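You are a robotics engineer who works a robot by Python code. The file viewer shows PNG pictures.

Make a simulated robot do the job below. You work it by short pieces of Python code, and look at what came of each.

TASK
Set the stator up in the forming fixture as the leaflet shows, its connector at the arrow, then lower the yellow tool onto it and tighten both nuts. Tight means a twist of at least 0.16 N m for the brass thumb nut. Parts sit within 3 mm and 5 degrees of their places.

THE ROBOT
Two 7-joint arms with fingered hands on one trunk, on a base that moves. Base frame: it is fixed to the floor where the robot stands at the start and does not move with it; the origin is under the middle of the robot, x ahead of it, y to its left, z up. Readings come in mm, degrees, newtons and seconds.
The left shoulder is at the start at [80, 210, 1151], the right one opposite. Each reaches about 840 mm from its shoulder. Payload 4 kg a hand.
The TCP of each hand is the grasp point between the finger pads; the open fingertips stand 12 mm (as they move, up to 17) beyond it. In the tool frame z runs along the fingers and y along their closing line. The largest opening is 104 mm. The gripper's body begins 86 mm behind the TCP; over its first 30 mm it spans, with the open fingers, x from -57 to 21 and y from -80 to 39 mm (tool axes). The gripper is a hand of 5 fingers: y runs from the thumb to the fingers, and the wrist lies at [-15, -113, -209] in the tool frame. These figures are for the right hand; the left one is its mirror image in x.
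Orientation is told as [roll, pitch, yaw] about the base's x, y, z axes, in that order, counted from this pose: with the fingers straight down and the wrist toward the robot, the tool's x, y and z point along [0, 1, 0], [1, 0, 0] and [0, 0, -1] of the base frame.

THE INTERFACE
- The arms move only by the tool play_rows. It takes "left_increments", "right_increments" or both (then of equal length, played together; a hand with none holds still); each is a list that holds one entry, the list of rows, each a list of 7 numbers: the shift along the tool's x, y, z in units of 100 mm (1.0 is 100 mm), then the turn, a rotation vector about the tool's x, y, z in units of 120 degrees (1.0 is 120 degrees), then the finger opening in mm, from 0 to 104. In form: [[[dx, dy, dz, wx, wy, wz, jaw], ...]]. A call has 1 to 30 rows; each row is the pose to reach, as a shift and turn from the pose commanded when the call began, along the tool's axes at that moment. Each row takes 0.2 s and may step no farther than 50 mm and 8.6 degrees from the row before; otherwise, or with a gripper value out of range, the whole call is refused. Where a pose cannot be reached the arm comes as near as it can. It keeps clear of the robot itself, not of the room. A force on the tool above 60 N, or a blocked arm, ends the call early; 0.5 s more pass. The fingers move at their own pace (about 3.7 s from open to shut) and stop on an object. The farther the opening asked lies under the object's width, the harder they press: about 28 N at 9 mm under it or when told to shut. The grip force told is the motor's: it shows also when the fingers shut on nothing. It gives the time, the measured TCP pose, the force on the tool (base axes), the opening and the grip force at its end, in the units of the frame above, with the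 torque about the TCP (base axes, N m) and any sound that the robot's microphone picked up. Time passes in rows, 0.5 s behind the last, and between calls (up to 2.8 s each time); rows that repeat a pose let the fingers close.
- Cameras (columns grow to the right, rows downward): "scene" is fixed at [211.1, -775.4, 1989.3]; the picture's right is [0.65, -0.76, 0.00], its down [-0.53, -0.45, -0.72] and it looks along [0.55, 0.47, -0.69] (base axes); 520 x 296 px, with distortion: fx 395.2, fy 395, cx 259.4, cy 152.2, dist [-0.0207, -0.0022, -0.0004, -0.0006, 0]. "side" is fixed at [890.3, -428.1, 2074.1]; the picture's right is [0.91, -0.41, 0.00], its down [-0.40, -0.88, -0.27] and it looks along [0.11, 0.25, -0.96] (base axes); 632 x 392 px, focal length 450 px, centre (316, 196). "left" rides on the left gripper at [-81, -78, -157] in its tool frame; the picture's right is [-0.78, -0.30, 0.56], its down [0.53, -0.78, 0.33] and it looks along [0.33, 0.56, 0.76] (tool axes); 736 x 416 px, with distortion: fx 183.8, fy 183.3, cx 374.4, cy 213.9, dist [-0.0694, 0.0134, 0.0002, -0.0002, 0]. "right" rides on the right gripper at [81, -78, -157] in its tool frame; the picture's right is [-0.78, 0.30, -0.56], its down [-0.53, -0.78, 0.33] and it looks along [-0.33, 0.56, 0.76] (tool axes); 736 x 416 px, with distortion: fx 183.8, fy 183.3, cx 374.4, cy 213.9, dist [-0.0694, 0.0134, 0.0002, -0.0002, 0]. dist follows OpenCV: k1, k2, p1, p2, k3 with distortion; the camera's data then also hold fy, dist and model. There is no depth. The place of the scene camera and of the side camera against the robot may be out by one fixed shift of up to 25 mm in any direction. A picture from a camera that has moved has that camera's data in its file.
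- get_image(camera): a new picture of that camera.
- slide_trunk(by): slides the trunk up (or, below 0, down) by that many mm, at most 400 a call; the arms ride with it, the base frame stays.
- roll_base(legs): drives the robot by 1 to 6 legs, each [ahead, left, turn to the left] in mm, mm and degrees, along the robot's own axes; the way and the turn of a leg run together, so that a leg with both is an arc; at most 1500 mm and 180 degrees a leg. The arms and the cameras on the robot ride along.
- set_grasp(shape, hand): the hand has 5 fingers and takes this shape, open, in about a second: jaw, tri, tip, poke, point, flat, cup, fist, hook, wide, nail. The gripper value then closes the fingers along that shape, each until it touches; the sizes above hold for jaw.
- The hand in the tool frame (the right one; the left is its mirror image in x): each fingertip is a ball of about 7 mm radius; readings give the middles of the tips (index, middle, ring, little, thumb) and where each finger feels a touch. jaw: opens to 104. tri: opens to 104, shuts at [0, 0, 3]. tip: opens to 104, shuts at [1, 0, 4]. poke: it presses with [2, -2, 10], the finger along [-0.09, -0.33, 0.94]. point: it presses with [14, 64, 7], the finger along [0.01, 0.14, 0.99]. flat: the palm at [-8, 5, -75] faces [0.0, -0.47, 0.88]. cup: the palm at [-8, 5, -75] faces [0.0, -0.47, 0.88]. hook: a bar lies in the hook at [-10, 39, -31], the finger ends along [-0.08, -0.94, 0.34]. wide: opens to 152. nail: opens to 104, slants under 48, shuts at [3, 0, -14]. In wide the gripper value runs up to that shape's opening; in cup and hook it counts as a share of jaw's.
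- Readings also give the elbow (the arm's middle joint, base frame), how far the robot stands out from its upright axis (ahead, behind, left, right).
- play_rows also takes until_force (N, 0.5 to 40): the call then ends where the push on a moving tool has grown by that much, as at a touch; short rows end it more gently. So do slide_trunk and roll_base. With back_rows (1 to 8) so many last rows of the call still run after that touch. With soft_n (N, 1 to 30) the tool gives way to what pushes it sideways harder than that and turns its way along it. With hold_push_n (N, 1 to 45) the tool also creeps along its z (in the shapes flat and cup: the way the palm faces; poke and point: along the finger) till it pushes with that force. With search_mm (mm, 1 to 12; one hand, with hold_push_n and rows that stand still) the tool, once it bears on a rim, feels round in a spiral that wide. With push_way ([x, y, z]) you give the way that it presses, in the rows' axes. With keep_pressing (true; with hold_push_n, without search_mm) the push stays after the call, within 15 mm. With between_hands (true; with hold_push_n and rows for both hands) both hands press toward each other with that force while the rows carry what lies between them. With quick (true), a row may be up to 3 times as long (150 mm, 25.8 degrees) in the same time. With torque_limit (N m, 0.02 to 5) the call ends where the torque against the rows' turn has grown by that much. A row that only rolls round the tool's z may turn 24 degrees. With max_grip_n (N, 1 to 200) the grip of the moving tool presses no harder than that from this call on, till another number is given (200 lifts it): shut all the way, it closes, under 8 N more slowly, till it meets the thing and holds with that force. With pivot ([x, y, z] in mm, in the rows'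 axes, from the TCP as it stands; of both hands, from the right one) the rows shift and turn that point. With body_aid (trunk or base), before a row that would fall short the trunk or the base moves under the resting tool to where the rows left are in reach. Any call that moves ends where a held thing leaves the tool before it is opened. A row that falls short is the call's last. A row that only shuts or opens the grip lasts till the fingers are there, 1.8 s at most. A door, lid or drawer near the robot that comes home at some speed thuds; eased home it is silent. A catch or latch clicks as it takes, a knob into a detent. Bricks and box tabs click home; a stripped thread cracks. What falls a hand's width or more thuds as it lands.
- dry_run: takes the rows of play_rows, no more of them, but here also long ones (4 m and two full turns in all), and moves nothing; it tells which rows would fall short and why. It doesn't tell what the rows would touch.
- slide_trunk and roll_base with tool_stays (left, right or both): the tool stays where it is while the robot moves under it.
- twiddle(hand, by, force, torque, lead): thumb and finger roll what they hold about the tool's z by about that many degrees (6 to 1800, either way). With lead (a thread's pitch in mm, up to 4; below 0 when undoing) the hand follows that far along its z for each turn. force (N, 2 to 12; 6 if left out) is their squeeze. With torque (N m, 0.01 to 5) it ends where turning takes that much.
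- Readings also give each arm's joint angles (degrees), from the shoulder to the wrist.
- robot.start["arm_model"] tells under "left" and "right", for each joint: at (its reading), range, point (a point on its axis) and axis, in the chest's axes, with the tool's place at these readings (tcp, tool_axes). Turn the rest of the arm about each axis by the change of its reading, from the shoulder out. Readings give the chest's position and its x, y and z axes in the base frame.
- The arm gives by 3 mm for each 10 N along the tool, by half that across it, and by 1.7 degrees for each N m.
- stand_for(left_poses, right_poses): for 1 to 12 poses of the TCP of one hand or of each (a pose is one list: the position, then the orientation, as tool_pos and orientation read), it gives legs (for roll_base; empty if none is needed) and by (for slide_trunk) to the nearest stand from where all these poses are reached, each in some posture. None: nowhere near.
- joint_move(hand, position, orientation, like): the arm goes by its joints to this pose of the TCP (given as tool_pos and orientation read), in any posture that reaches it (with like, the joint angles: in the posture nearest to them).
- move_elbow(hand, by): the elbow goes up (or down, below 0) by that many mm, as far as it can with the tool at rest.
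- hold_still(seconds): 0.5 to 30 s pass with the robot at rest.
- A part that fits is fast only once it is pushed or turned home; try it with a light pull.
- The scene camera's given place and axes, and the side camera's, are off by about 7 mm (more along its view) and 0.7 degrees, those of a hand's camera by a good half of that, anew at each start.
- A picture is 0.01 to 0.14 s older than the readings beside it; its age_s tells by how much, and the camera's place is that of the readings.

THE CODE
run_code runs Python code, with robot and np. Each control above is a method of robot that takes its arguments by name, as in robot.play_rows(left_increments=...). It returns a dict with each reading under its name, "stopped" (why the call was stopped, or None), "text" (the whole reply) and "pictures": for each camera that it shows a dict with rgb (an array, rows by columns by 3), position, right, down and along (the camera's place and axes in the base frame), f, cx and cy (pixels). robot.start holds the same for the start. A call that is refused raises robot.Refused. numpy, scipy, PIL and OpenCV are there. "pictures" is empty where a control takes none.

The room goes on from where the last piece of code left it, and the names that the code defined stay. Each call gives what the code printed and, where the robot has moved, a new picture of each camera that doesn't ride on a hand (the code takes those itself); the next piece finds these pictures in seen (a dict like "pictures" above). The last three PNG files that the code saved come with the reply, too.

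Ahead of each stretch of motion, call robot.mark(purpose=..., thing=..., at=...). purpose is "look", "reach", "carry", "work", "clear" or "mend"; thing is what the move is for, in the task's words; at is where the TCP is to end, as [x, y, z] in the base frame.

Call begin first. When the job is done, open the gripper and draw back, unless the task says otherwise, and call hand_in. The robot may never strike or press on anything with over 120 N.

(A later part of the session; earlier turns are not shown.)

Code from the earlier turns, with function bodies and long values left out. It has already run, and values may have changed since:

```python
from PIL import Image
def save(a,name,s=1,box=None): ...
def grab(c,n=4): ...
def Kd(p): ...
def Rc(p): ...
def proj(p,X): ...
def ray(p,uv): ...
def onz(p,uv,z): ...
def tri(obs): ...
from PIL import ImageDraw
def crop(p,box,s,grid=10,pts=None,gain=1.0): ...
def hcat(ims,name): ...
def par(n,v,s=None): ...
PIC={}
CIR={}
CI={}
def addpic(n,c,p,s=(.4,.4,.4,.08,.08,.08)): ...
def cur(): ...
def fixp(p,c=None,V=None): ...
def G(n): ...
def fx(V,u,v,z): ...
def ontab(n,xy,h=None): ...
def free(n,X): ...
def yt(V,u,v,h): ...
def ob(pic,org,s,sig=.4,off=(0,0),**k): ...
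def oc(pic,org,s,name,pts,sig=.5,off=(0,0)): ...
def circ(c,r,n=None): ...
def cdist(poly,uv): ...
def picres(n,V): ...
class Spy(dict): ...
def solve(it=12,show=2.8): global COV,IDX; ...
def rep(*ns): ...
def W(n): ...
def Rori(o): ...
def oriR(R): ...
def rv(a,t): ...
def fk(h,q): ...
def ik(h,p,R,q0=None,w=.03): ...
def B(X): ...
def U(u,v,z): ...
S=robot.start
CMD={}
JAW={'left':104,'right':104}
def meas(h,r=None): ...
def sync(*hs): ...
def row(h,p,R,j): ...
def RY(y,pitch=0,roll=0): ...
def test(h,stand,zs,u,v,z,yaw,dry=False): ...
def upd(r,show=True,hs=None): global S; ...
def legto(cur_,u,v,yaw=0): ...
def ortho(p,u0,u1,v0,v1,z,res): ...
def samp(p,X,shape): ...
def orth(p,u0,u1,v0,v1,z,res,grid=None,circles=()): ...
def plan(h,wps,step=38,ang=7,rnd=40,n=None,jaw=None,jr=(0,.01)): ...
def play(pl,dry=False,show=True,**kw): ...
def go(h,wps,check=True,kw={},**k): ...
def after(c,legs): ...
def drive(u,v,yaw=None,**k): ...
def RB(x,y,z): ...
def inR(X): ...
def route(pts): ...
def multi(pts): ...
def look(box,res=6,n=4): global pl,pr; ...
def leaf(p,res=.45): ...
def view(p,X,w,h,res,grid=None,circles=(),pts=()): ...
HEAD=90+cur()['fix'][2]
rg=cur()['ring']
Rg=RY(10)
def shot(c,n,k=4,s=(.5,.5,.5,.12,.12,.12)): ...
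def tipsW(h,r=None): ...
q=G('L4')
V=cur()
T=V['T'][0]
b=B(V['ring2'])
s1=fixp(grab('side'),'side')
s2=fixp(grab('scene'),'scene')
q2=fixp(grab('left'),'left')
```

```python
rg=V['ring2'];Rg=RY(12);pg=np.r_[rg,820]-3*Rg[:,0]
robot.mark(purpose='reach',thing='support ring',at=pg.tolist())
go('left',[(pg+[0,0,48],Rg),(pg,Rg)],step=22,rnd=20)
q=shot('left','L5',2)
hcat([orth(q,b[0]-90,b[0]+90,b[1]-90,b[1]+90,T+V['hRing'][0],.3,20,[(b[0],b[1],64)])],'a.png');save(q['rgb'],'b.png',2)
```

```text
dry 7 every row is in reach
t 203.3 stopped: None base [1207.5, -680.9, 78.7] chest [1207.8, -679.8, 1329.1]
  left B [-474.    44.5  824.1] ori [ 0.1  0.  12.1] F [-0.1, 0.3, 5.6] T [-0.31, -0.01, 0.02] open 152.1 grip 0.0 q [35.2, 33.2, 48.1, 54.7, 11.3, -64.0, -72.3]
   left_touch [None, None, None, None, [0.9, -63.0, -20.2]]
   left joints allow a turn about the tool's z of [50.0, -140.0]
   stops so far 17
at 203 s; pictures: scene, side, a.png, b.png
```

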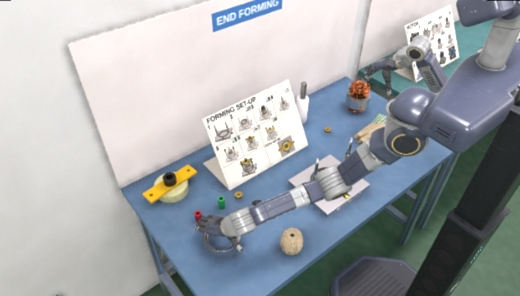

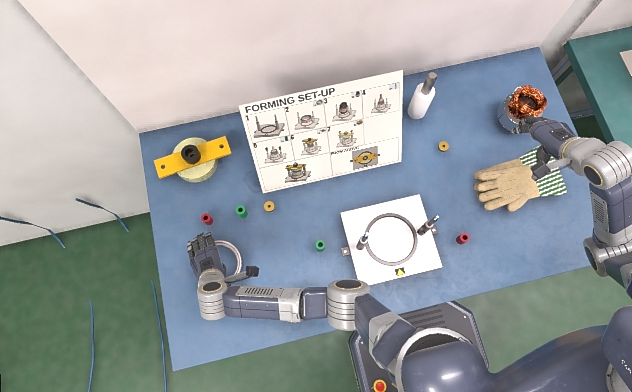

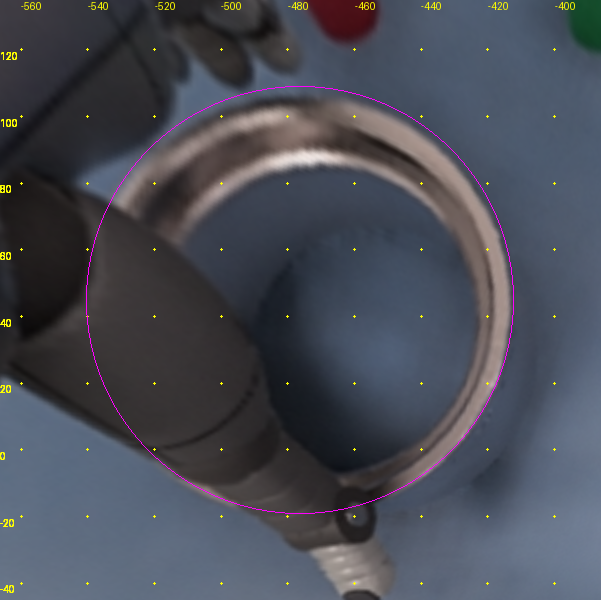

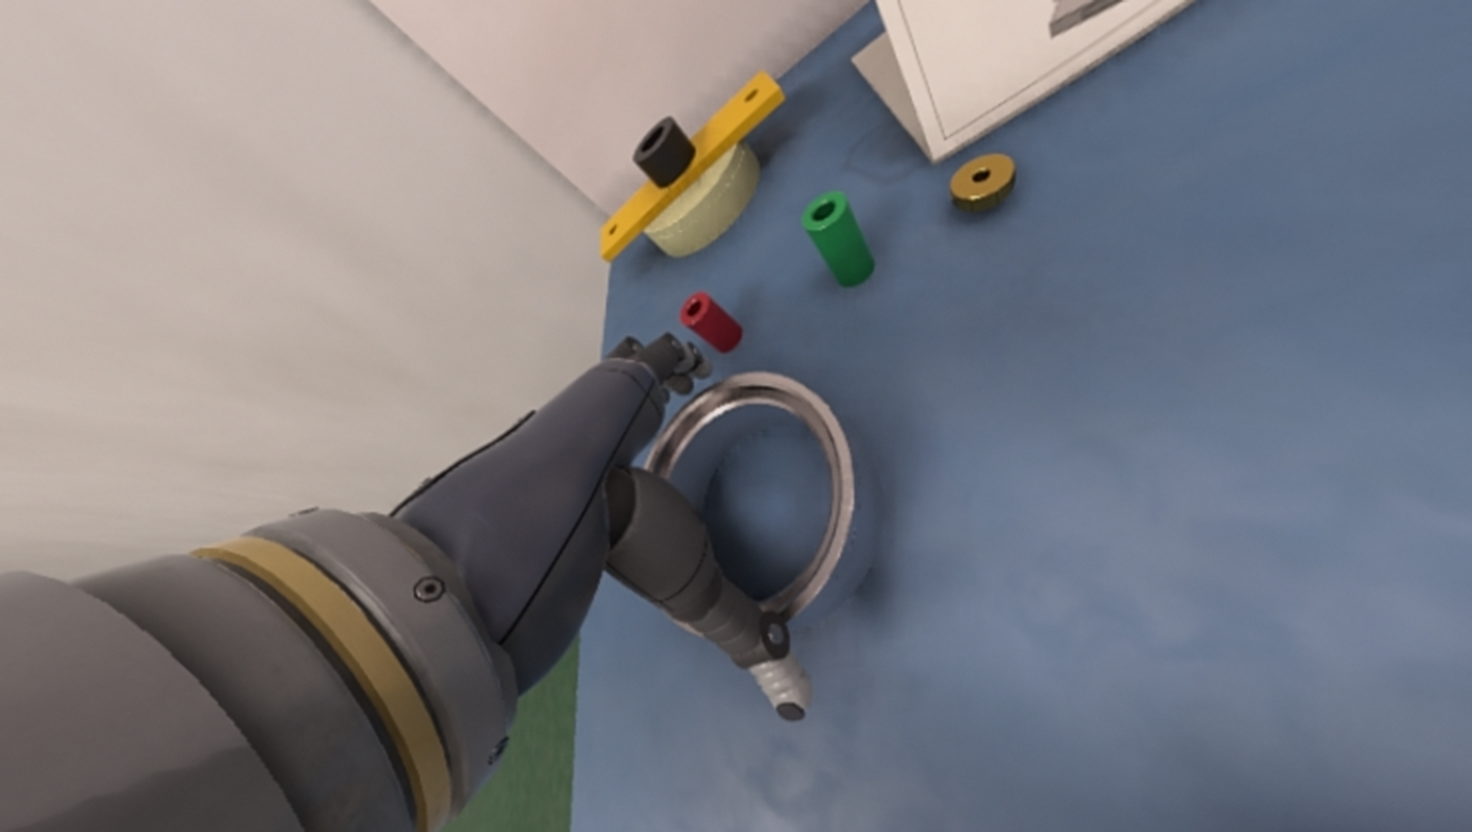

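```python
def grip(h,j,n=1,**kw):
    p,R=CMD[h];r=play({h:[(p,R,j)]*n},**kw);print(r[h+'_fingertips']);return r
pg=np.r_[pg[:2],829]
play({'left':[(pg,Rg,140),(pg,Rg,112),(pg,Rg,112)]});print(S['left_fingertips'])
q=shot('left','L6',2);s2=grab('scene',3)
hcat([crop(q,(280,150,460,370),4),crop(s2,(190,190,270,270),11)],'a.png')
```

```text
t 204.9 stopped: stopped in row 3 (left hand): the held thing left the tool; the commanded pose is now the measured one base [1207.5, -680.9, 78.7] chest [1209.0, -677.2, 1330.9]
  left B [-472.9   45.2  828.4] ori [-0.1 -0.2 12.1] F [0.1, -2.3, -0.8] T [0.07, 0.03, 0.01] open 133.0 grip 5.1 q [34.7, 32.9, 48.1, 56.3, 11.7, -65.1, -71.8]
   left_mean force [0.48, -2.06, 0.19]
   left_touch [None, None, None, None, [-0.5, -62.1, -13.9]]
   right_mean force [-0.09, 0.03, -0.05]
   left joints allow a turn about the tool's z of [50.0, -140.0]
   stops so far 17
   stopped in row 3 (left hand) the held thing left the tool; the commanded pose is now the measured one
[[-6.4, 71.6, -6.0], [10.5, 72.2, -4.4], [27.2, 68.8, -4.3], [43.4, 66.1, -25.3], [-1.4, -71.8, -5.5]]
at 205 s; pictures: scene, side, a.png
```

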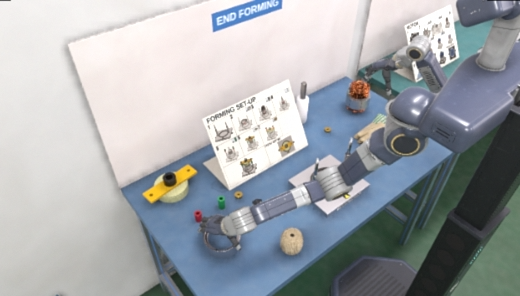

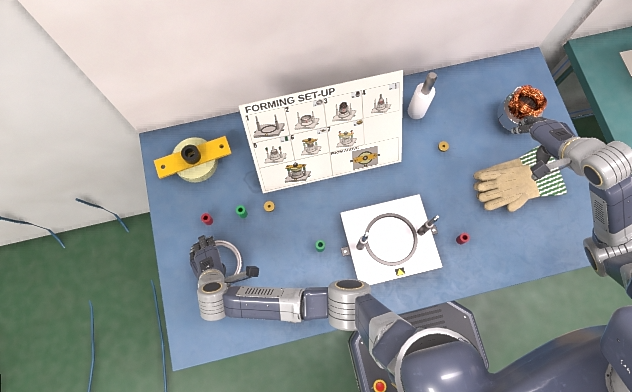

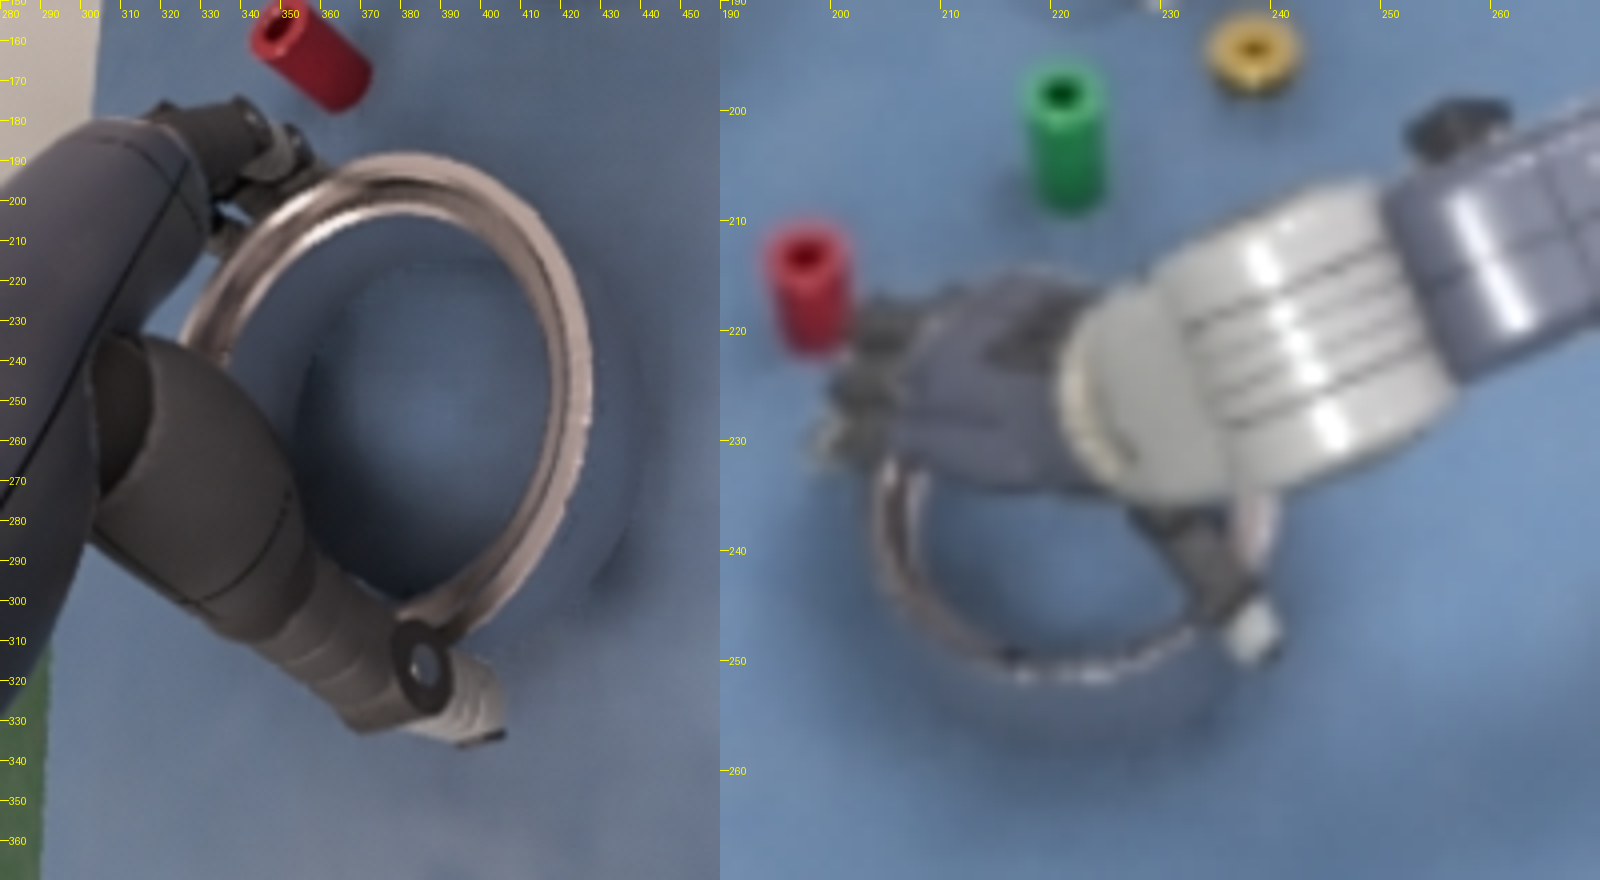

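```python
CMD['left']=(meas('left')[0],meas('left')[1])
grip('left',110,3)
```

```text
t 206.1 stopped: None base [1207.5, -680.9, 78.7] chest [1208.0, -678.2, 1329.8]
  left B [-473.4   43.8  831.4] ori [-0.1 -0.6 12. ] F [0.4, -4.8, 2.1] T [0.12, 0.01, -0.09] open 123.2 grip 14.9 q [34.8, 32.8, 48.2, 56.4, 12.0, -65.2, -72.2]
   left_mean force [-0.04, -3.67, 1.69]
   left_touch [[-6.7, 62.9, -11.4], [10.3, 63.1, -1.0], [25.5, 57.8, -4.5], None, [-0.9, -61.6, -13.0]]
   right_mean force [-0.14, -0.18, 0.07]
   left joints allow a turn about the tool's z of [50.0, -140.0]
   stops so far 17
[[-5.9, 68.3, -2.6], [10.3, 68.4, -1.0], [26.7, 63.7, -3.8], [43.2, 60.9, -22.0], [-0.4, -67.7, -2.7]]
at 206 s; pictures: scene, side
```

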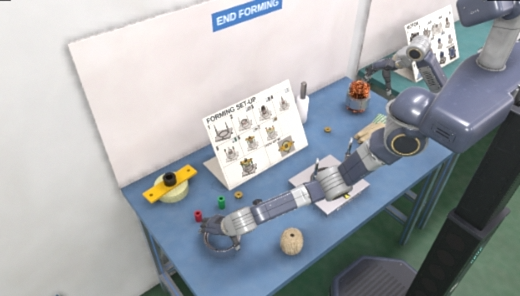

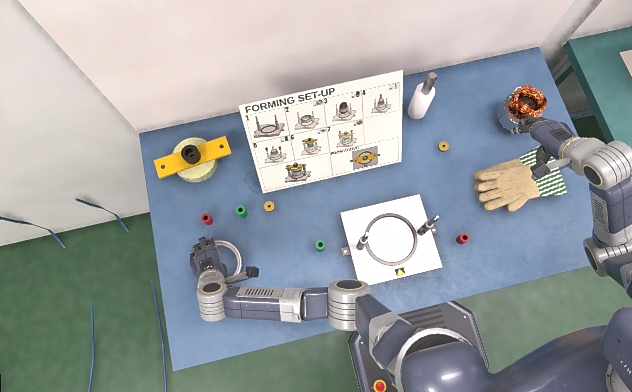

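```python
robot.mark(purpose='carry',thing='support ring',at=U(0,0,852).tolist())
p,R=CMD['left']
go('left',[(p+[0,0,60],Rg)],step=15,jaw=100);print(S['left_fingertips'])
q=shot('left','L7',4)
def tool_cam(q):
    "the camera in its tool's frame, with only the mount's correction"
    p0=PIC[q['name']][1];x=fixp({k:v for k,v in p0.items() if k!='name'});p,R=p0['tcp'];y=dict(x)
    y['position']=R.T@(x['position']-p)
    for k in('right','down','along'): y[k]=R.T@x[k]
    return y
def torth(q,z,half,res,circles=(),c=(0,0),grid=10):
    "top view in the tool frame: right = -x, up = +y"
    t=tool_cam(q);a,b=np.meshgrid(np.arange(half,-half,-res)-res/2+c[0],np.arange(half,-half,-res)-res/2+c[1])
    im=Image.fromarray(samp(t,np.c_[a.ravel(),b.ravel(),np.full(a.size,float(z))],a.shape));d=ImageDraw.Draw(im)
    f=lambda x,y:((half+c[0]-x)/res,(half+c[1]-y)/res)
    for x in np.arange(-200,200,grid):
        d.text((f(x,0)[0],0),str(x),fill=(255,255,0));d.text((0,f(0,x)[1]),str(x),fill=(255,255,0))
        for y in np.arange(-200,200,grid): d.point(f(x,y),fill=(255,255,0))
    for x,y,r in circles: d.ellipse([*f(x+r,y+r),*f(x-r,y-r)],outline=(255,0,255))
    return im
hcat([torth(q,-12,80,.18,[(2,0,64)],grid=20)],'a.png')
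```

```text
dry 6 every row is in reach
t 207.4 stopped: stopped in row 5 (left hand): the held thing left the tool; the commanded pose is now the measured one base [1207.6, -680.8, 78.7] chest [1207.7, -677.2, 1328.7]
  left B [-473.5   46.6  881.7] ori [ 0.  -0.3 12.1] F [0.4, 0.1, -0.7] T [0.0, -0.02, 0.0] open 92.6 grip 0.1 q [32.8, 33.6, 46.8, 65.5, 10.2, -73.2, -66.7]
   left joints allow a turn about the tool's z of [70.0, -150.0]
   stops so far 17
   stopped in row 5 (left hand) the held thing left the tool; the commanded pose is now the measured one
[[-4.5, 53.7, 4.1], [11.2, 57.9, 3.1], [27.4, 56.7, 0.1], [43.2, 54.0, -17.1], [-0.2, -48.7, 3.2]]
at 207 s; pictures: scene, side, a.png
```

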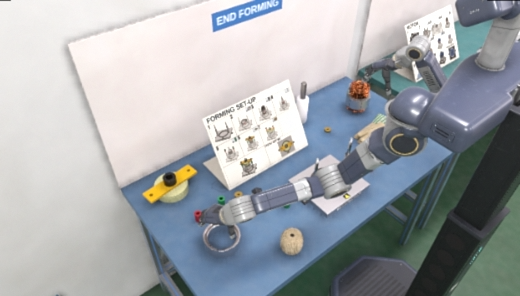

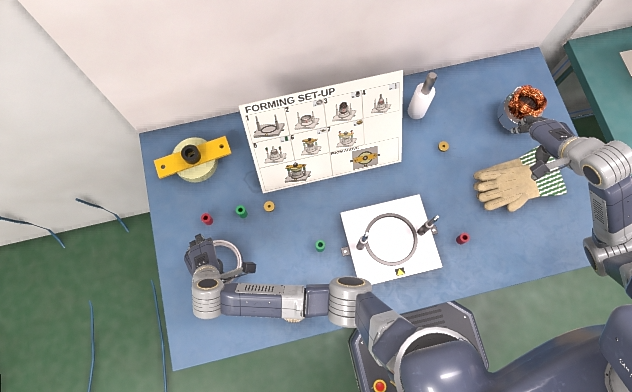

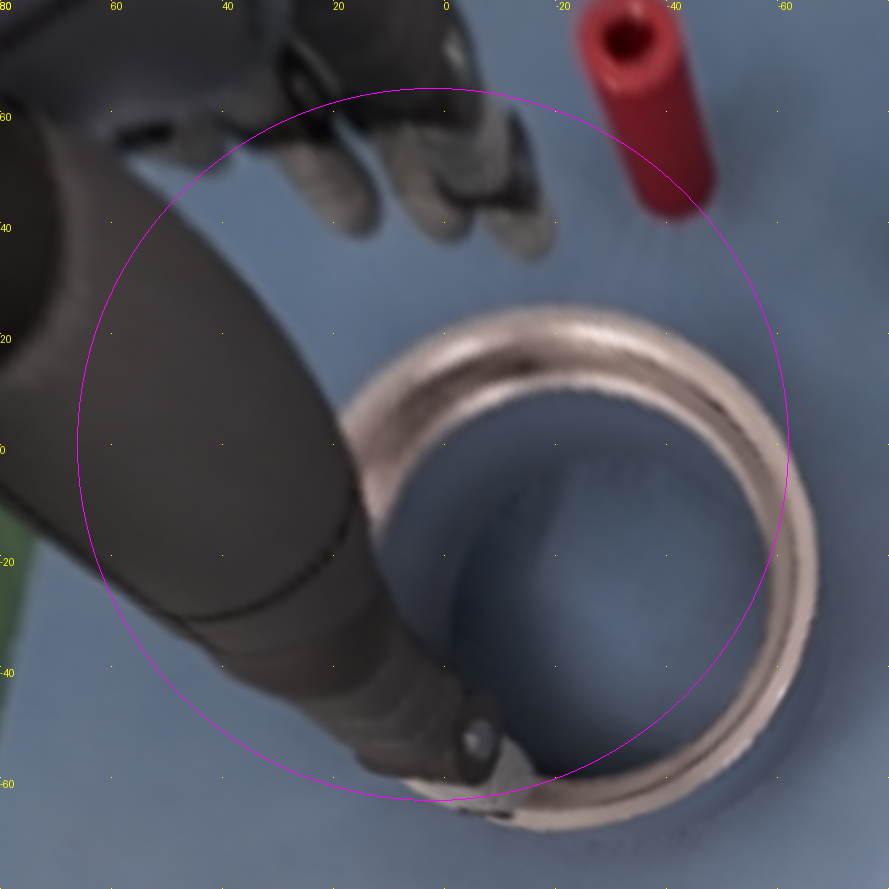

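```python
s1=fixp(grab('side'),'side');s2=fixp(grab('scene'),'scene')
hcat([orth(x,b[0]-90,b[0]+90,b[1]-90,b[1]+90,T+V['hRing'][0],.3,20,[(b[0],b[1],64)]) for x in(G('L7'),G('L6'),s2)],'a.png')
```

```text
at 207 s; pictures: a.png
```

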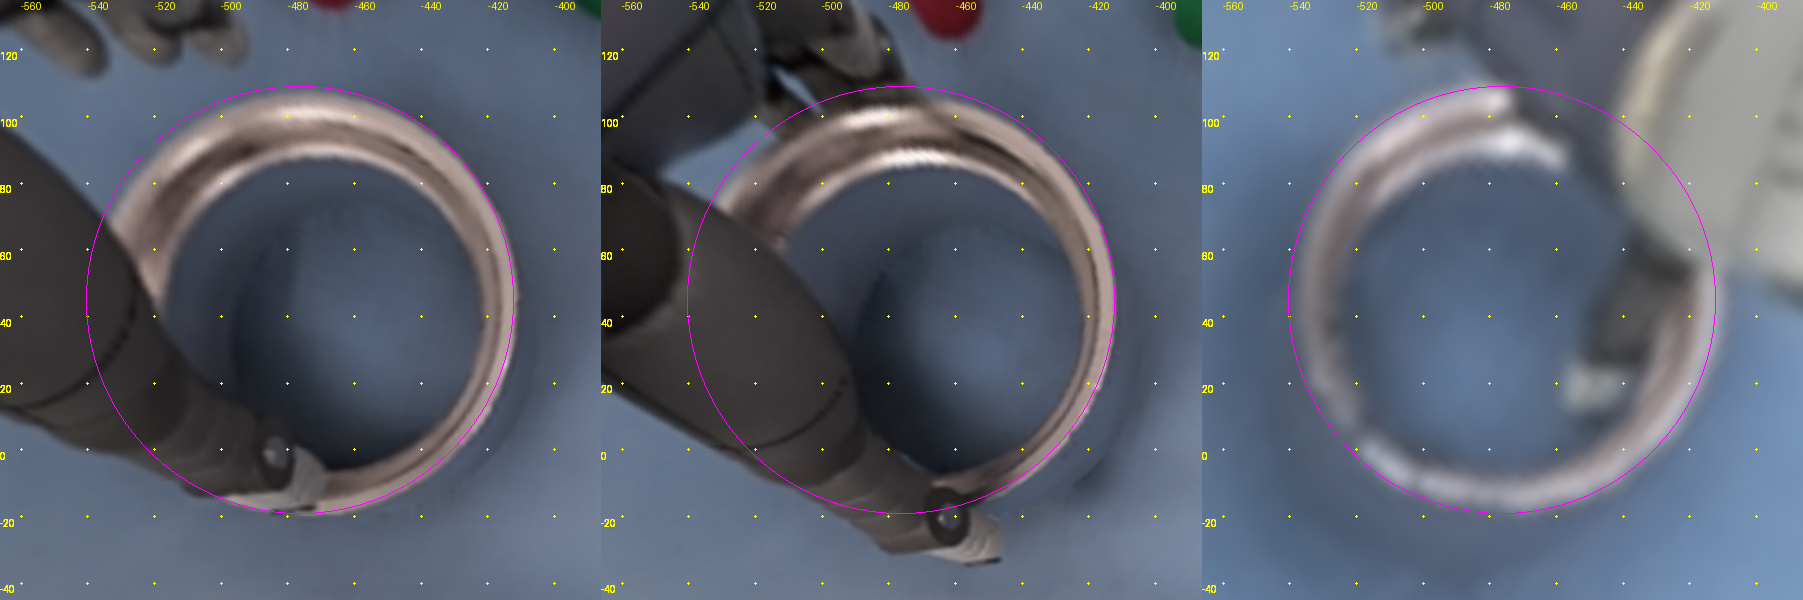

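```python
robot.mark(purpose='mend',thing='support ring',at=pg.tolist())
pg=U(-475,44.3,818)-3*Rg[:,0]-2*Rg[:,1]
play({'left':[(pg+[0,0,62],Rg,138),(pg+[0,0,62],Rg,138)]},show=False)
if S['left_opening']<136: grip('left',138,4)
go('left',[(pg+[0,0,22],Rg)],step=18)
go('left',[(pg,Rg)],step=5,kw=dict(until_force=4));print(S['left_fingertips'])
```

```text
dry 5 every row is in reach
t 209.6 stopped: None base [1207.5, -680.9, 78.7] chest [1207.9, -677.6, 1328.7]
  left B [-469.5   42.   839.6] ori [-0.1 -0.3 12.1] F [0.3, -0.6, -1.4] T [0.0, -0.01, 0.03] open 140.8 grip 0.1 q [34.1, 32.1, 47.1, 59.2, 12.1, -67.0, -70.2]
   left joints allow a turn about the tool's z of [60.0, -140.0]
   stops so far 17
dry 7 every row is in reach
t 211.3 stopped: stopped in row 6 (left hand): the force on the tool changed by as much as was asked; the commanded pose now lies on the row's line, as far along as the tool got base [1207.5, -680.9, 78.7] chest [1206.8, -678.2, 1329.1]
  left B [-470.    43.1  823.5] ori [ 0.  -0.2 12.1] F [0.0, -0.8, 0.7] T [-0.02, 0.05, 0.02] open 139.9 grip 0.0 q [35.0, 32.0, 47.0, 56.1, 12.6, -64.4, -71.7]
   left_touch [None, None, None, None, [1.9, -59.5, -19.9]]
   left joints allow a turn about the tool's z of [50.0, -140.0]
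   stops so far 17
   stopped in row 6 (left hand) the force on the tool changed by as much as was asked; the commanded pose now lies on the row's line, as far along as the tool got
[[-6.0, 75.3, -8.9], [10.6, 75.9, -6.7], [28.4, 76.5, -10.7], [43.9, 71.1, -29.5], [-0.4, -78.0, -8.6]]
at 211 s; pictures: scene, side
```

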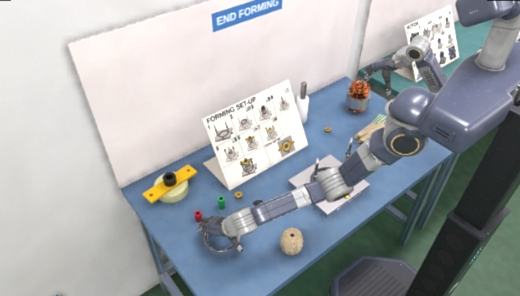

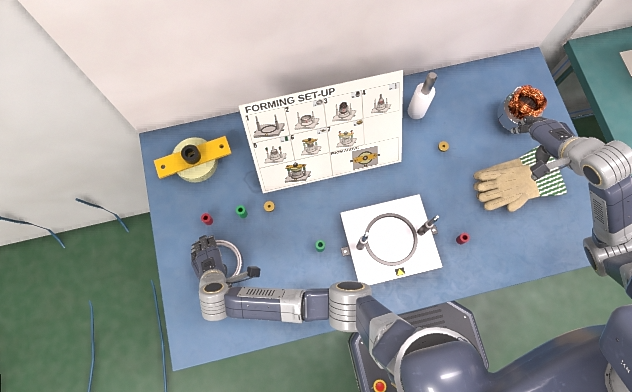

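```python
p,R=CMD['left'];p=p+[0,0,2]+1.5*Rg[:,1]
play({'left':[(p,Rg,100)]*8});print(S['left_fingertips'])
for dz in(4,9):
    if S['stopped']:break
    play({'left':[(p+[0,0,dz-2],Rg,100)]+[(p+[0,0,dz],Rg,100)]*3});print(S['left_fingertips'])
```

```text
t 213.3 stopped: None base [1207.5, -680.9, 78.7] chest [1206.7, -677.9, 1329.1]
  left B [-472.8   45.6  829.5] ori [-0.2  0.  11.4] F [-1.4, 2.6, 3.6] T [0.06, -0.04, -0.23] open 120.0 grip 28.4 q [35.5, 32.8, 46.6, 56.0, 12.1, -65.5, -71.8]
   left_mean force [-0.69, 2.44, 2.23]
   left_touch [[-7.0, 62.1, -13.5], [10.8, 63.4, -0.1], [26.6, 58.2, -4.0], None, [0.1, -61.8, -14.5]]
   right_mean force [0.0, 0.07, -0.12]
   left joints allow a turn about the tool's z of [50.0, -140.0]
   stops so far 17
[[-5.6, 67.9, -3.5], [11.0, 67.0, 0.1], [28.0, 63.0, -2.3], [43.0, 58.7, -20.7], [-0.2, -67.5, -3.0]]
t 214.2 stopped: None base [1207.5, -680.9, 78.7] chest [1206.6, -676.6, 1329.6]
  left B [-471.1   44.2  830.2] ori [-0.2 -0.1 11.6] F [-1.4, 3.2, -3.7] T [0.2, 0.0, -0.01] open 118.6 grip 27.6 q [35.1, 32.4, 46.7, 56.8, 12.3, -65.8, -71.3]
   left_mean force [-0.97, 2.3, -3.36]
   left_touch [[-7.8, 61.9, -13.1], [11.3, 62.0, 1.0], [26.2, 57.0, -4.3], None, [-1.3, -61.4, -14.2]]
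   right_mean force [-0.12, 0.21, -0.29]
   left joints allow a turn about the tool's z of [50.0, -140.0]
   stops so far 17
[[-5.4, 66.4, -3.2], [10.9, 66.2, 0.8], [28.1, 62.1, -1.1], [43.0, 58.7, -20.7], [-0.9, -69.1, -2.8]]
t 215.5 stopped: None base [1207.6, -680.9, 78.7] chest [1206.4, -676.4, 1329.7]
  left B [-471.1   43.   834.1] ori [-0.3  0.9 11.8] F [0.3, -0.5, -8.2] T [-0.33, -0.01, 0.06] open 117.0 grip 28.6 q [34.7, 32.4, 46.3, 57.9, 11.2, -66.8, -69.9]
   left_mean force [0.2, 0.31, -8.75]
   left_touch [[-7.4, 59.9, -11.4], [11.2, 60.1, 1.6], [26.2, 56.4, -1.3], None, [-0.4, -65.0, -8.7]]
   right_mean force [0.07, -0.01, -0.23]
   left joints allow a turn about the tool's z of [50.0, -140.0]
   stops so far 17
[[-5.8, 64.9, -2.3], [10.6, 63.5, 1.1], [27.2, 60.3, -0.2], [43.0, 58.7, -20.7], [0.1, -70.3, -4.0]]
at 215 s; pictures: scene, side
```

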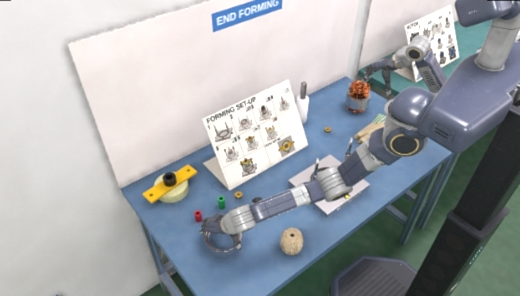

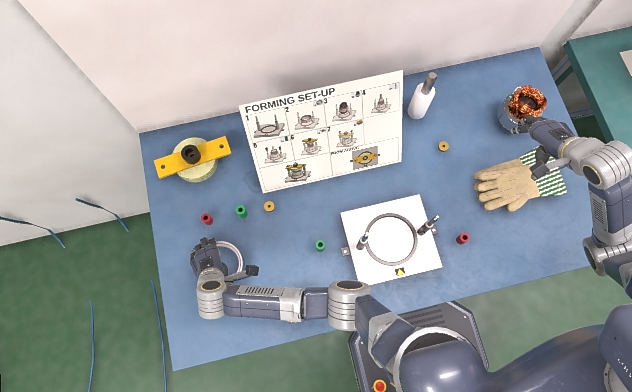

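```python
play({'left':[(p+[0,0,4],Rg,100),(p+[0,0,4],Rg,140),(p+[0,0,4],Rg,140),(p+[0,0,5],Rg,140)]})
if S['left_opening']<133: grip('left',140,3)
go('left',[(U(-490,40,910),RY(0))],step=25)
drive(-190,-370,0,tool_stays='left')
upd(robot.set_grasp(shape='tri',hand='left'),False);upd(robot.set_grasp(shape='tri',hand='right'));JAW.update(left=104,right=104);sync()
print(S['left_fingertips'],S['right_fingertips'],B(S['left_elbow']),B(S['right_elbow']))
q=shot('left','L8',4);s2=fixp(grab('scene'),'scene');qr=shot('right','R8',4)
hcat([orth(x,b[0]-90,b[0]+90,b[1]-90,b[1]+90,842.5,.3,20,[(-475,44.3,64)]) for x in(q,s2)],'a.png');save(qr['rgb'],'b.png',2.5)
```

```text
t 217.3 stopped: None base [1207.5, -680.8, 78.7] chest [1208.4, -676.6, 1329.7]
  left B [-471.2   44.7  833.7] ori [-0.2  0.2 11.7] F [-0.4, 0.2, -0.5] T [-0.01, -0.01, -0.01] open 139.8 grip 0.0 q [35.0, 32.5, 46.4, 57.3, 11.8, -66.1, -70.6]
   left joints allow a turn about the tool's z of [50.0, -140.0]
   stops so far 17
dry 6 every row is in reach
t 219.0 stopped: None base [1207.5, -680.9, 78.7] chest [1208.3, -676.5, 1329.7]
  left B [-491.1   39.6  911.7] ori [0.2 0.2 0.1] F [-0.3, 0.4, 0.1] T [-0.02, 0.0, 0.0] open 139.8 grip 0.0 q [41.5, 40.4, 41.5, 60.3, 10.4, -83.5, -77.3]
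   left joints allow a turn about the tool's z of [50.0, -170.0]
   stops so far 17
leg [ -3.  297.2   0.7] t 225.6 None at [-192.1 -368.9   79.4] [915.7, -625.3, 1329.6]
t 227.5 stopped: None base [913.5, -625.8, 79.4] chest [915.8, -625.3, 1329.6]
  left B [-490.4   40.1  911.8] ori [ 0.1 -0.1 -0.1] F [-0.7, -0.3, 0.3] T [0.03, -0.03, -0.01] open 100.6 grip 0.0 q [-5.4, -6.3, 28.9, 108.9, 17.7, -69.0, -23.9]
  right B [  -0.2   80.8 1100.8] ori [-0.1 -0.2 -0.1] F [-0.5, -0.9, -0.1] T [-0.01, 0.01, 0.02] open 102.1 grip 0.1 q [37.2, 32.2, -44.9, 122.4, 16.4, -106.9, 21.0]
   stops so far 17
[[-7.8, 53.3, 4.4], [8.9, 59.6, 3.9], [25.0, -6.5, -54.9], [35.5, -8.9, -60.7], [-0.3, -60.0, 0.7]] [[7.6, 57.7, 3.4], [-8.7, 59.7, 3.9], [-24.4, -8.0, -49.5], [-36.1, -9.0, -55.5], [-0.1, -59.2, 1.5]] [-396.7 -340.2 1034.2] [ 120.3 -175.7 1066.6]
at 228 s; pictures: scene, side, a.png, b.png
```

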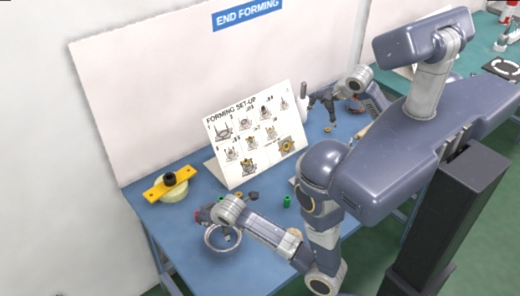

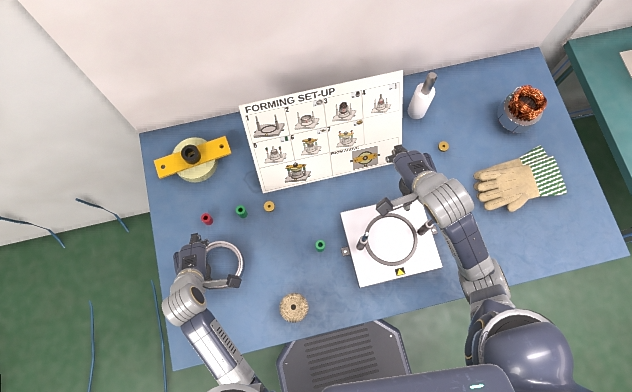

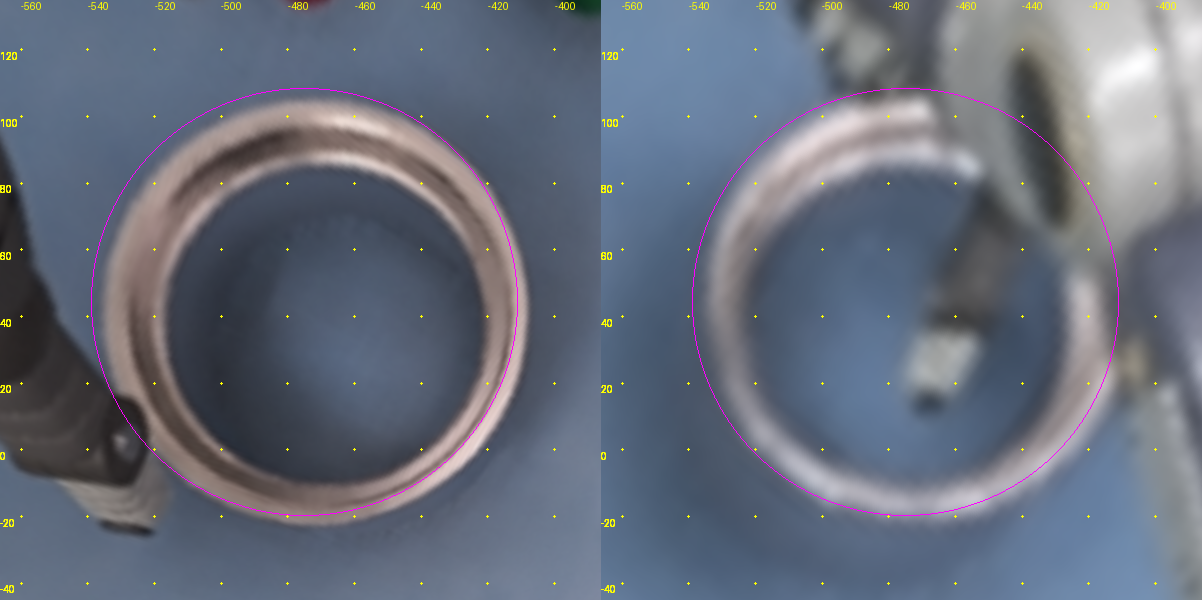

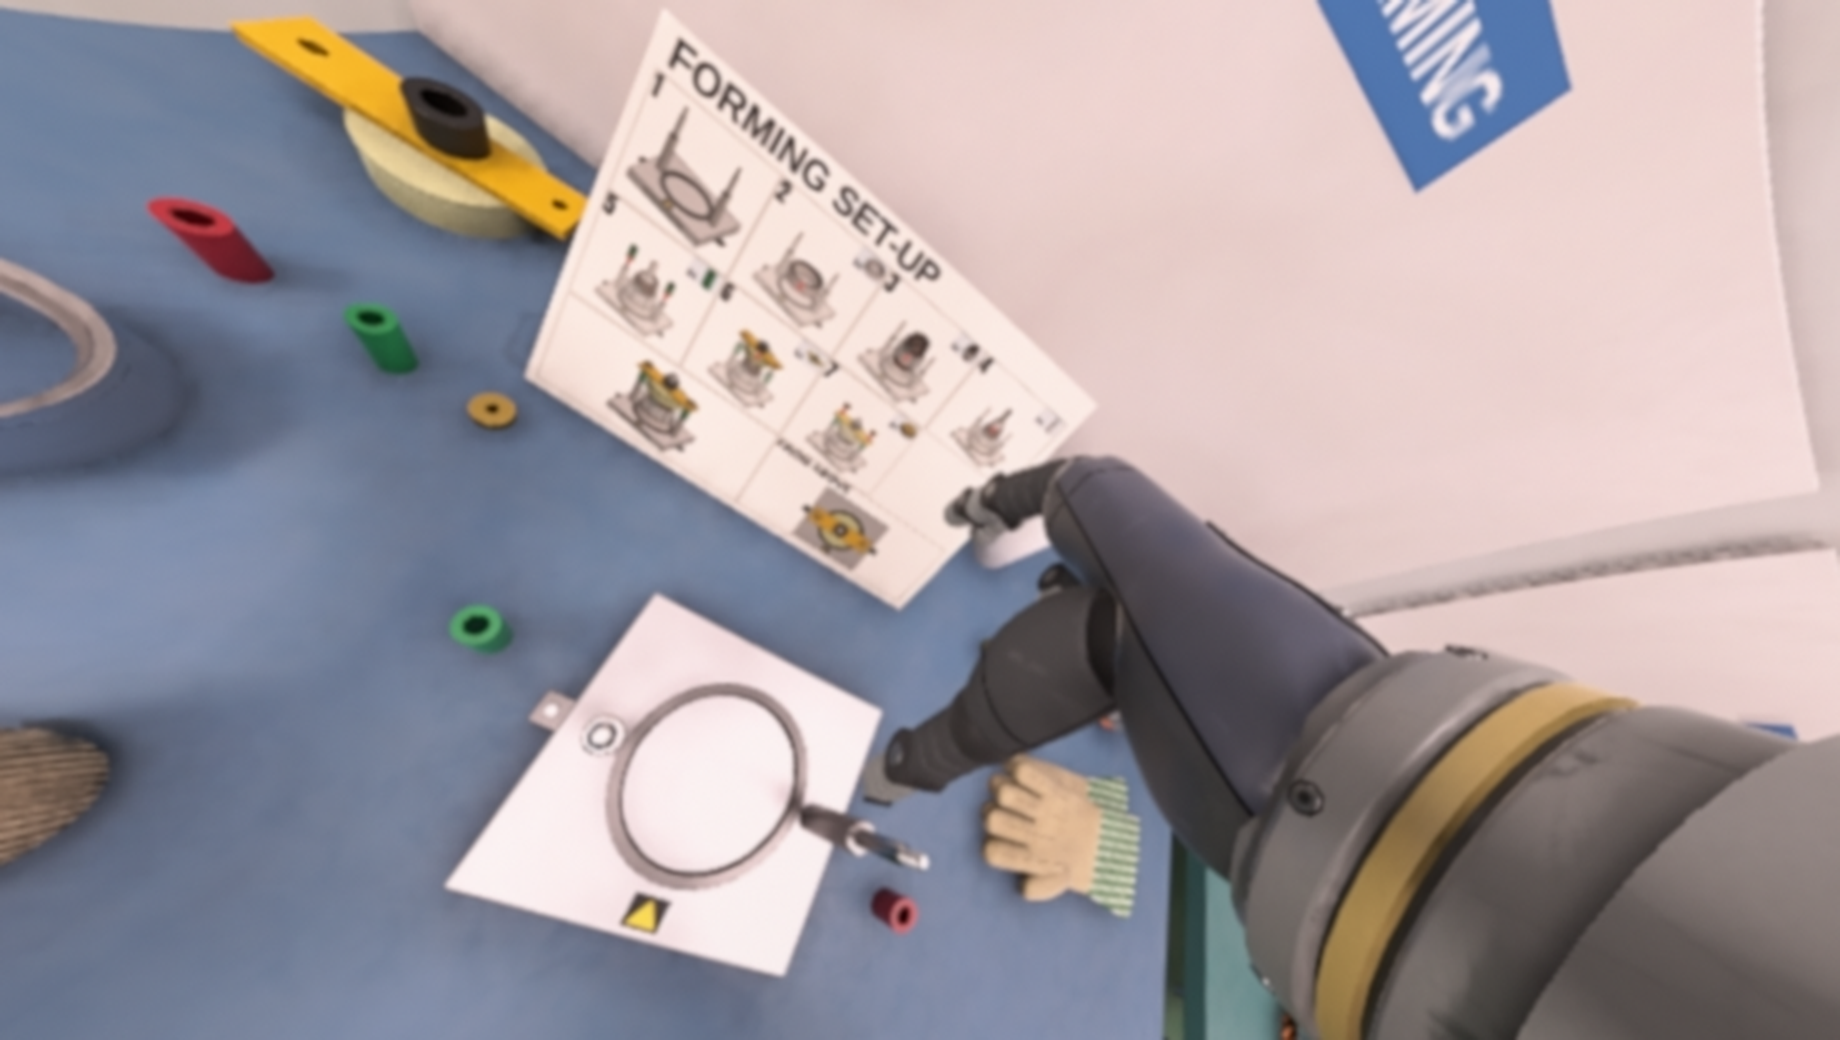

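```python
ob('R8',(0,0),2.5,.5,plFL=(443,885),plFR=(783,977),plBR=(883,711),plBL=(657,592),arrow=(646,913),g2=(476,624),r2=(903,914),nut1=(492,408),g1=(371,317),lfTL=(664,7),lfTR=(1099,406),lfBL=(524,377),lfBR=(899,610),hR=(559,204),shL=(602,735))
ob('R8',(0,0),2.5,.9,r1=(188,216),hL=(313,45),knob=(440,101))
ob('L5',(0,0),2,.6,nut1=(981,176),g1=(824,211),r1=(694,307),hL=(612,230),hR=(751,95),knob=(653,139),lfBL=(934,163))
solve();rep('fix','T','zP','cam_left','cam_right','hG','hN','hRing')
V=cur();T=V['T'][0];zP=V['zP'][0]
def duo(c,yaws,rad,tilt=0,xo=0):
    o={}
    for h,y in zip(('left','right'),yaws):
        R=RY(y,-tilt);R0=RY(y);o[h]=(np.array(c)-rad*R0[:,1]+(xo if h=='right' else -xo)*R0[:,0],R)
    return o
def plan2(wps,jaw=None,n=None,**k):
    pl={h:plan(h,[w[h] for w in wps],jaw=jaw,n=n,**k) for h in('left','right')};n=max(len(v) for v in pl.values())
    return {h:plan(h,[w[h] for w in wps],jaw=jaw,n=n,**k) for h in pl}
print(RY(0,-10)@[0,0,1],RY(0)[:,1])
YW=(-120,38)
for tilt in(0,10):
    w=[duo(U(-471.5,41.2,z),YW,57,tilt) for z in(900,828,1060)]+[duo(U(0,0,z),YW,57,tilt) for z in(1060,850)]
    for k in(2,5): play(plan2(w[:k],jaw=36),dry=True)
for h in('left','right'):
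    for x in w: 
        p,R=x[h];pb=B(p);test(h,(-192,-369),1330,*pb,oriR(R)[2]-HEAD)
```

```text
rms 0.72
 off left0 ringtop [ 0.1  0.2 -0.4  0.1 -0.  -1.5]
fix [1171.92, -299.5, -10.66] +- [1.0, 1.0, 0.1]
T [802.27] +- [2.9]
zP [823.72] +- [2.7]
cam_left [0.58, -0.82, -0.64, -0.15, 0.17, 0.01] +- [1.7, 1.2, 2.1, 0.1, 0.1, 0.1]
cam_right [-1.18, -3.46, -0.03, 0.36, -0.22, -0.32] +- [1.8, 1.4, 2.3, 0.1, 0.1, 0.1]
hG [48.64] +- [1.1]
hN [13.07] +- [1.2]
hRing [41.8] +- [1.2]
[ 0.   0.2 -1. ] [0.2 1.  0. ]
dry 22 every row is in reach
dry 46 every row is in reach
dry 22 every row is in reach
dry 46 every row is in reach
left (np.float64(-520.8699424537532), np.float64(69.68874834233836), np.float64(900.0), np.float64(-120.0)) err 0.0 [  54.4   63.1  -92.3   51.   101.3  -92.  -124.1] elb [ 217.1  440.7 1195.3] 
left (np.float64(-520.8699424537532), np.float64(69.68874834233836), np.float64(828.0), np.float64(-120.0)) err 0.0 [  47.2   54.6  -84.5   35.9   92.2  -89.6 -133.6] elb [ 228.2  403.4 1155.1] 
left (np.float64(-520.8699424537532), np.float64(69.68874834233836), np.float64(1060.0), np.float64(-120.0)) err 0.0 [  59.6   82.7  -92.5   66.6  118.5  -99.3 -111.2] elb [ 210.4  478.2 1293.1] 
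left (np.float64(-49.3699424537533), np.float64(28.488748342338326), np.float64(1060.0), np.float64(-120.0)) err 0.1 [ -4.8  61.9 -59.2  69.1  82.9 -84.6 -56.4] elb [ 337.6  206.5 1180.3] 
left (np.float64(-49.3699424537533), np.float64(28.488748342338326), np.float64(850.0), np.float64(-120.0)) err 0.0 [-14.1  44.  -52.   44.4  71.8 -69.2 -82.6] elb [ 274.9  177.7 1106.3] 
right (np.float64(-436.39705942319495), np.float64(-3.708613459572504), np.float64(900.0), np.float64(38.0)) err 0.0 [-32.9  36.1 -49.6  67.    1.6 -64.2  44.9] elb [ 225.3 -131.4 1080.7] 
right (np.float64(-436.39705942319495), np.float64(-3.708613459572504), np.float64(828.0), np.float64(38.0)) err 0.0 [-35.2  34.9 -52.3  54.4  -0.6 -51.8  50.5] elb [ 218.8 -128.6 1077.8] 
right (np.float64(-436.39705942319495), np.float64(-3.708613459572504), np.float64(1060.0), np.float64(38.0)) err 0.1 [-25.   58.8 -63.6  81.5  23.8 -84.9  51.9] elb [ 313.4 -118.6 1168.1] 
right (np.float64(35.10294057680505), np.float64(-44.908613459572564), np.float64(1060.0), np.float64(38.0)) err 0.1 [  67.7    6.7  -37.6  133.3   42.7 -115.   -40.7] elb [  73.8 -231.6 1030.7] 
right (np.float64(35.10294057680505), np.float64(-44.908613459572564), np.float64(850.0), np.float64(38.0)) err 0.0 [-11.1 -21.6  29.3 105.3  42.9 -66.9 -62.9] elb [ -48.5 -223.8 1057.7]
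at 228 s; pictures: scene, side
```

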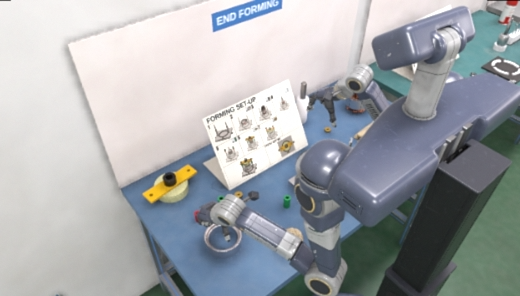

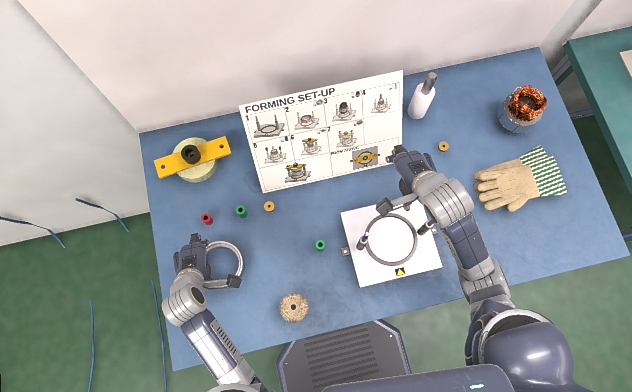

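```python
YW=(-128,34);rc=(-471.5,41.2)
w0=duo(U(*rc,868),YW,57,5)
robot.mark(purpose='reach',thing='support ring',at=U(*rc,827).tolist())
pl_={'left':plan('left',[(U(-540,75,915),RY(-110,-5)),w0['left']],n=22,jaw=38),'right':plan('right',[(U(-210,40,1075),RY(20)),(w0['right'][0]+[0,0,40],w0['right'][1]),w0['right']],n=22,jaw=38,rnd=90)}
if play(pl_,dry=True): play(pl_)
print(S['left_fingertips'],S['right_fingertips'])
ql=shot('left','L9',3);qr=shot('right','R9',3)
hcat([orth(x,rc[0]-90,rc[0]+90,rc[1]-90,rc[1]+90,842.5,.25,20,[(*rc,64)]) for x in(ql,qr)],'a.png');save(ql['rgb'],'b.png',2.5);save(qr['rgb'],'c.png',2.5)
```

```text
dry 22 every row is in reach
t 233.2 stopped: None base [913.5, -625.8, 79.4] chest [915.1, -623.3, 1331.0]
  left B [-516.8   77.2  868.3] ori [  -0.2   -4.9 -128.1] F [0.3, 0.4, 0.7] T [0.0, 0.0, 0.0] open 38.4 grip 0.1 q [33.6, 48.1, -30.8, 32.6, 47.1, -111.8, -143.3]
  right B [-440.5   -5.8  869.9] ori [ 0.2 -5.1 33.8] F [0.3, 0.1, 0.5] T [0.04, 0.0, 0.0] open 39.3 grip 0.0 q [-29.5, 37.5, -64.5, 64.0, -3.3, -59.3, 62.9]
   left joints allow a turn about the tool's z of [40.0, -180.0]
   right joints allow a turn about the tool's z of [50.0, -110.0]
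   stops so far 17
[[-9.3, 26.3, 3.9], [8.5, 25.7, 3.0], [25.0, -6.5, -54.9], [36.8, -7.8, -62.5], [0.3, -27.1, 2.5]] [[9.2, 25.5, 3.8], [-9.5, 26.4, 4.1], [-25.0, -7.3, -54.7], [-37.0, -8.1, -60.7], [-1.1, -26.7, 2.3]]
at 233 s; pictures: scene, side, a.png, b.png, c.png
```

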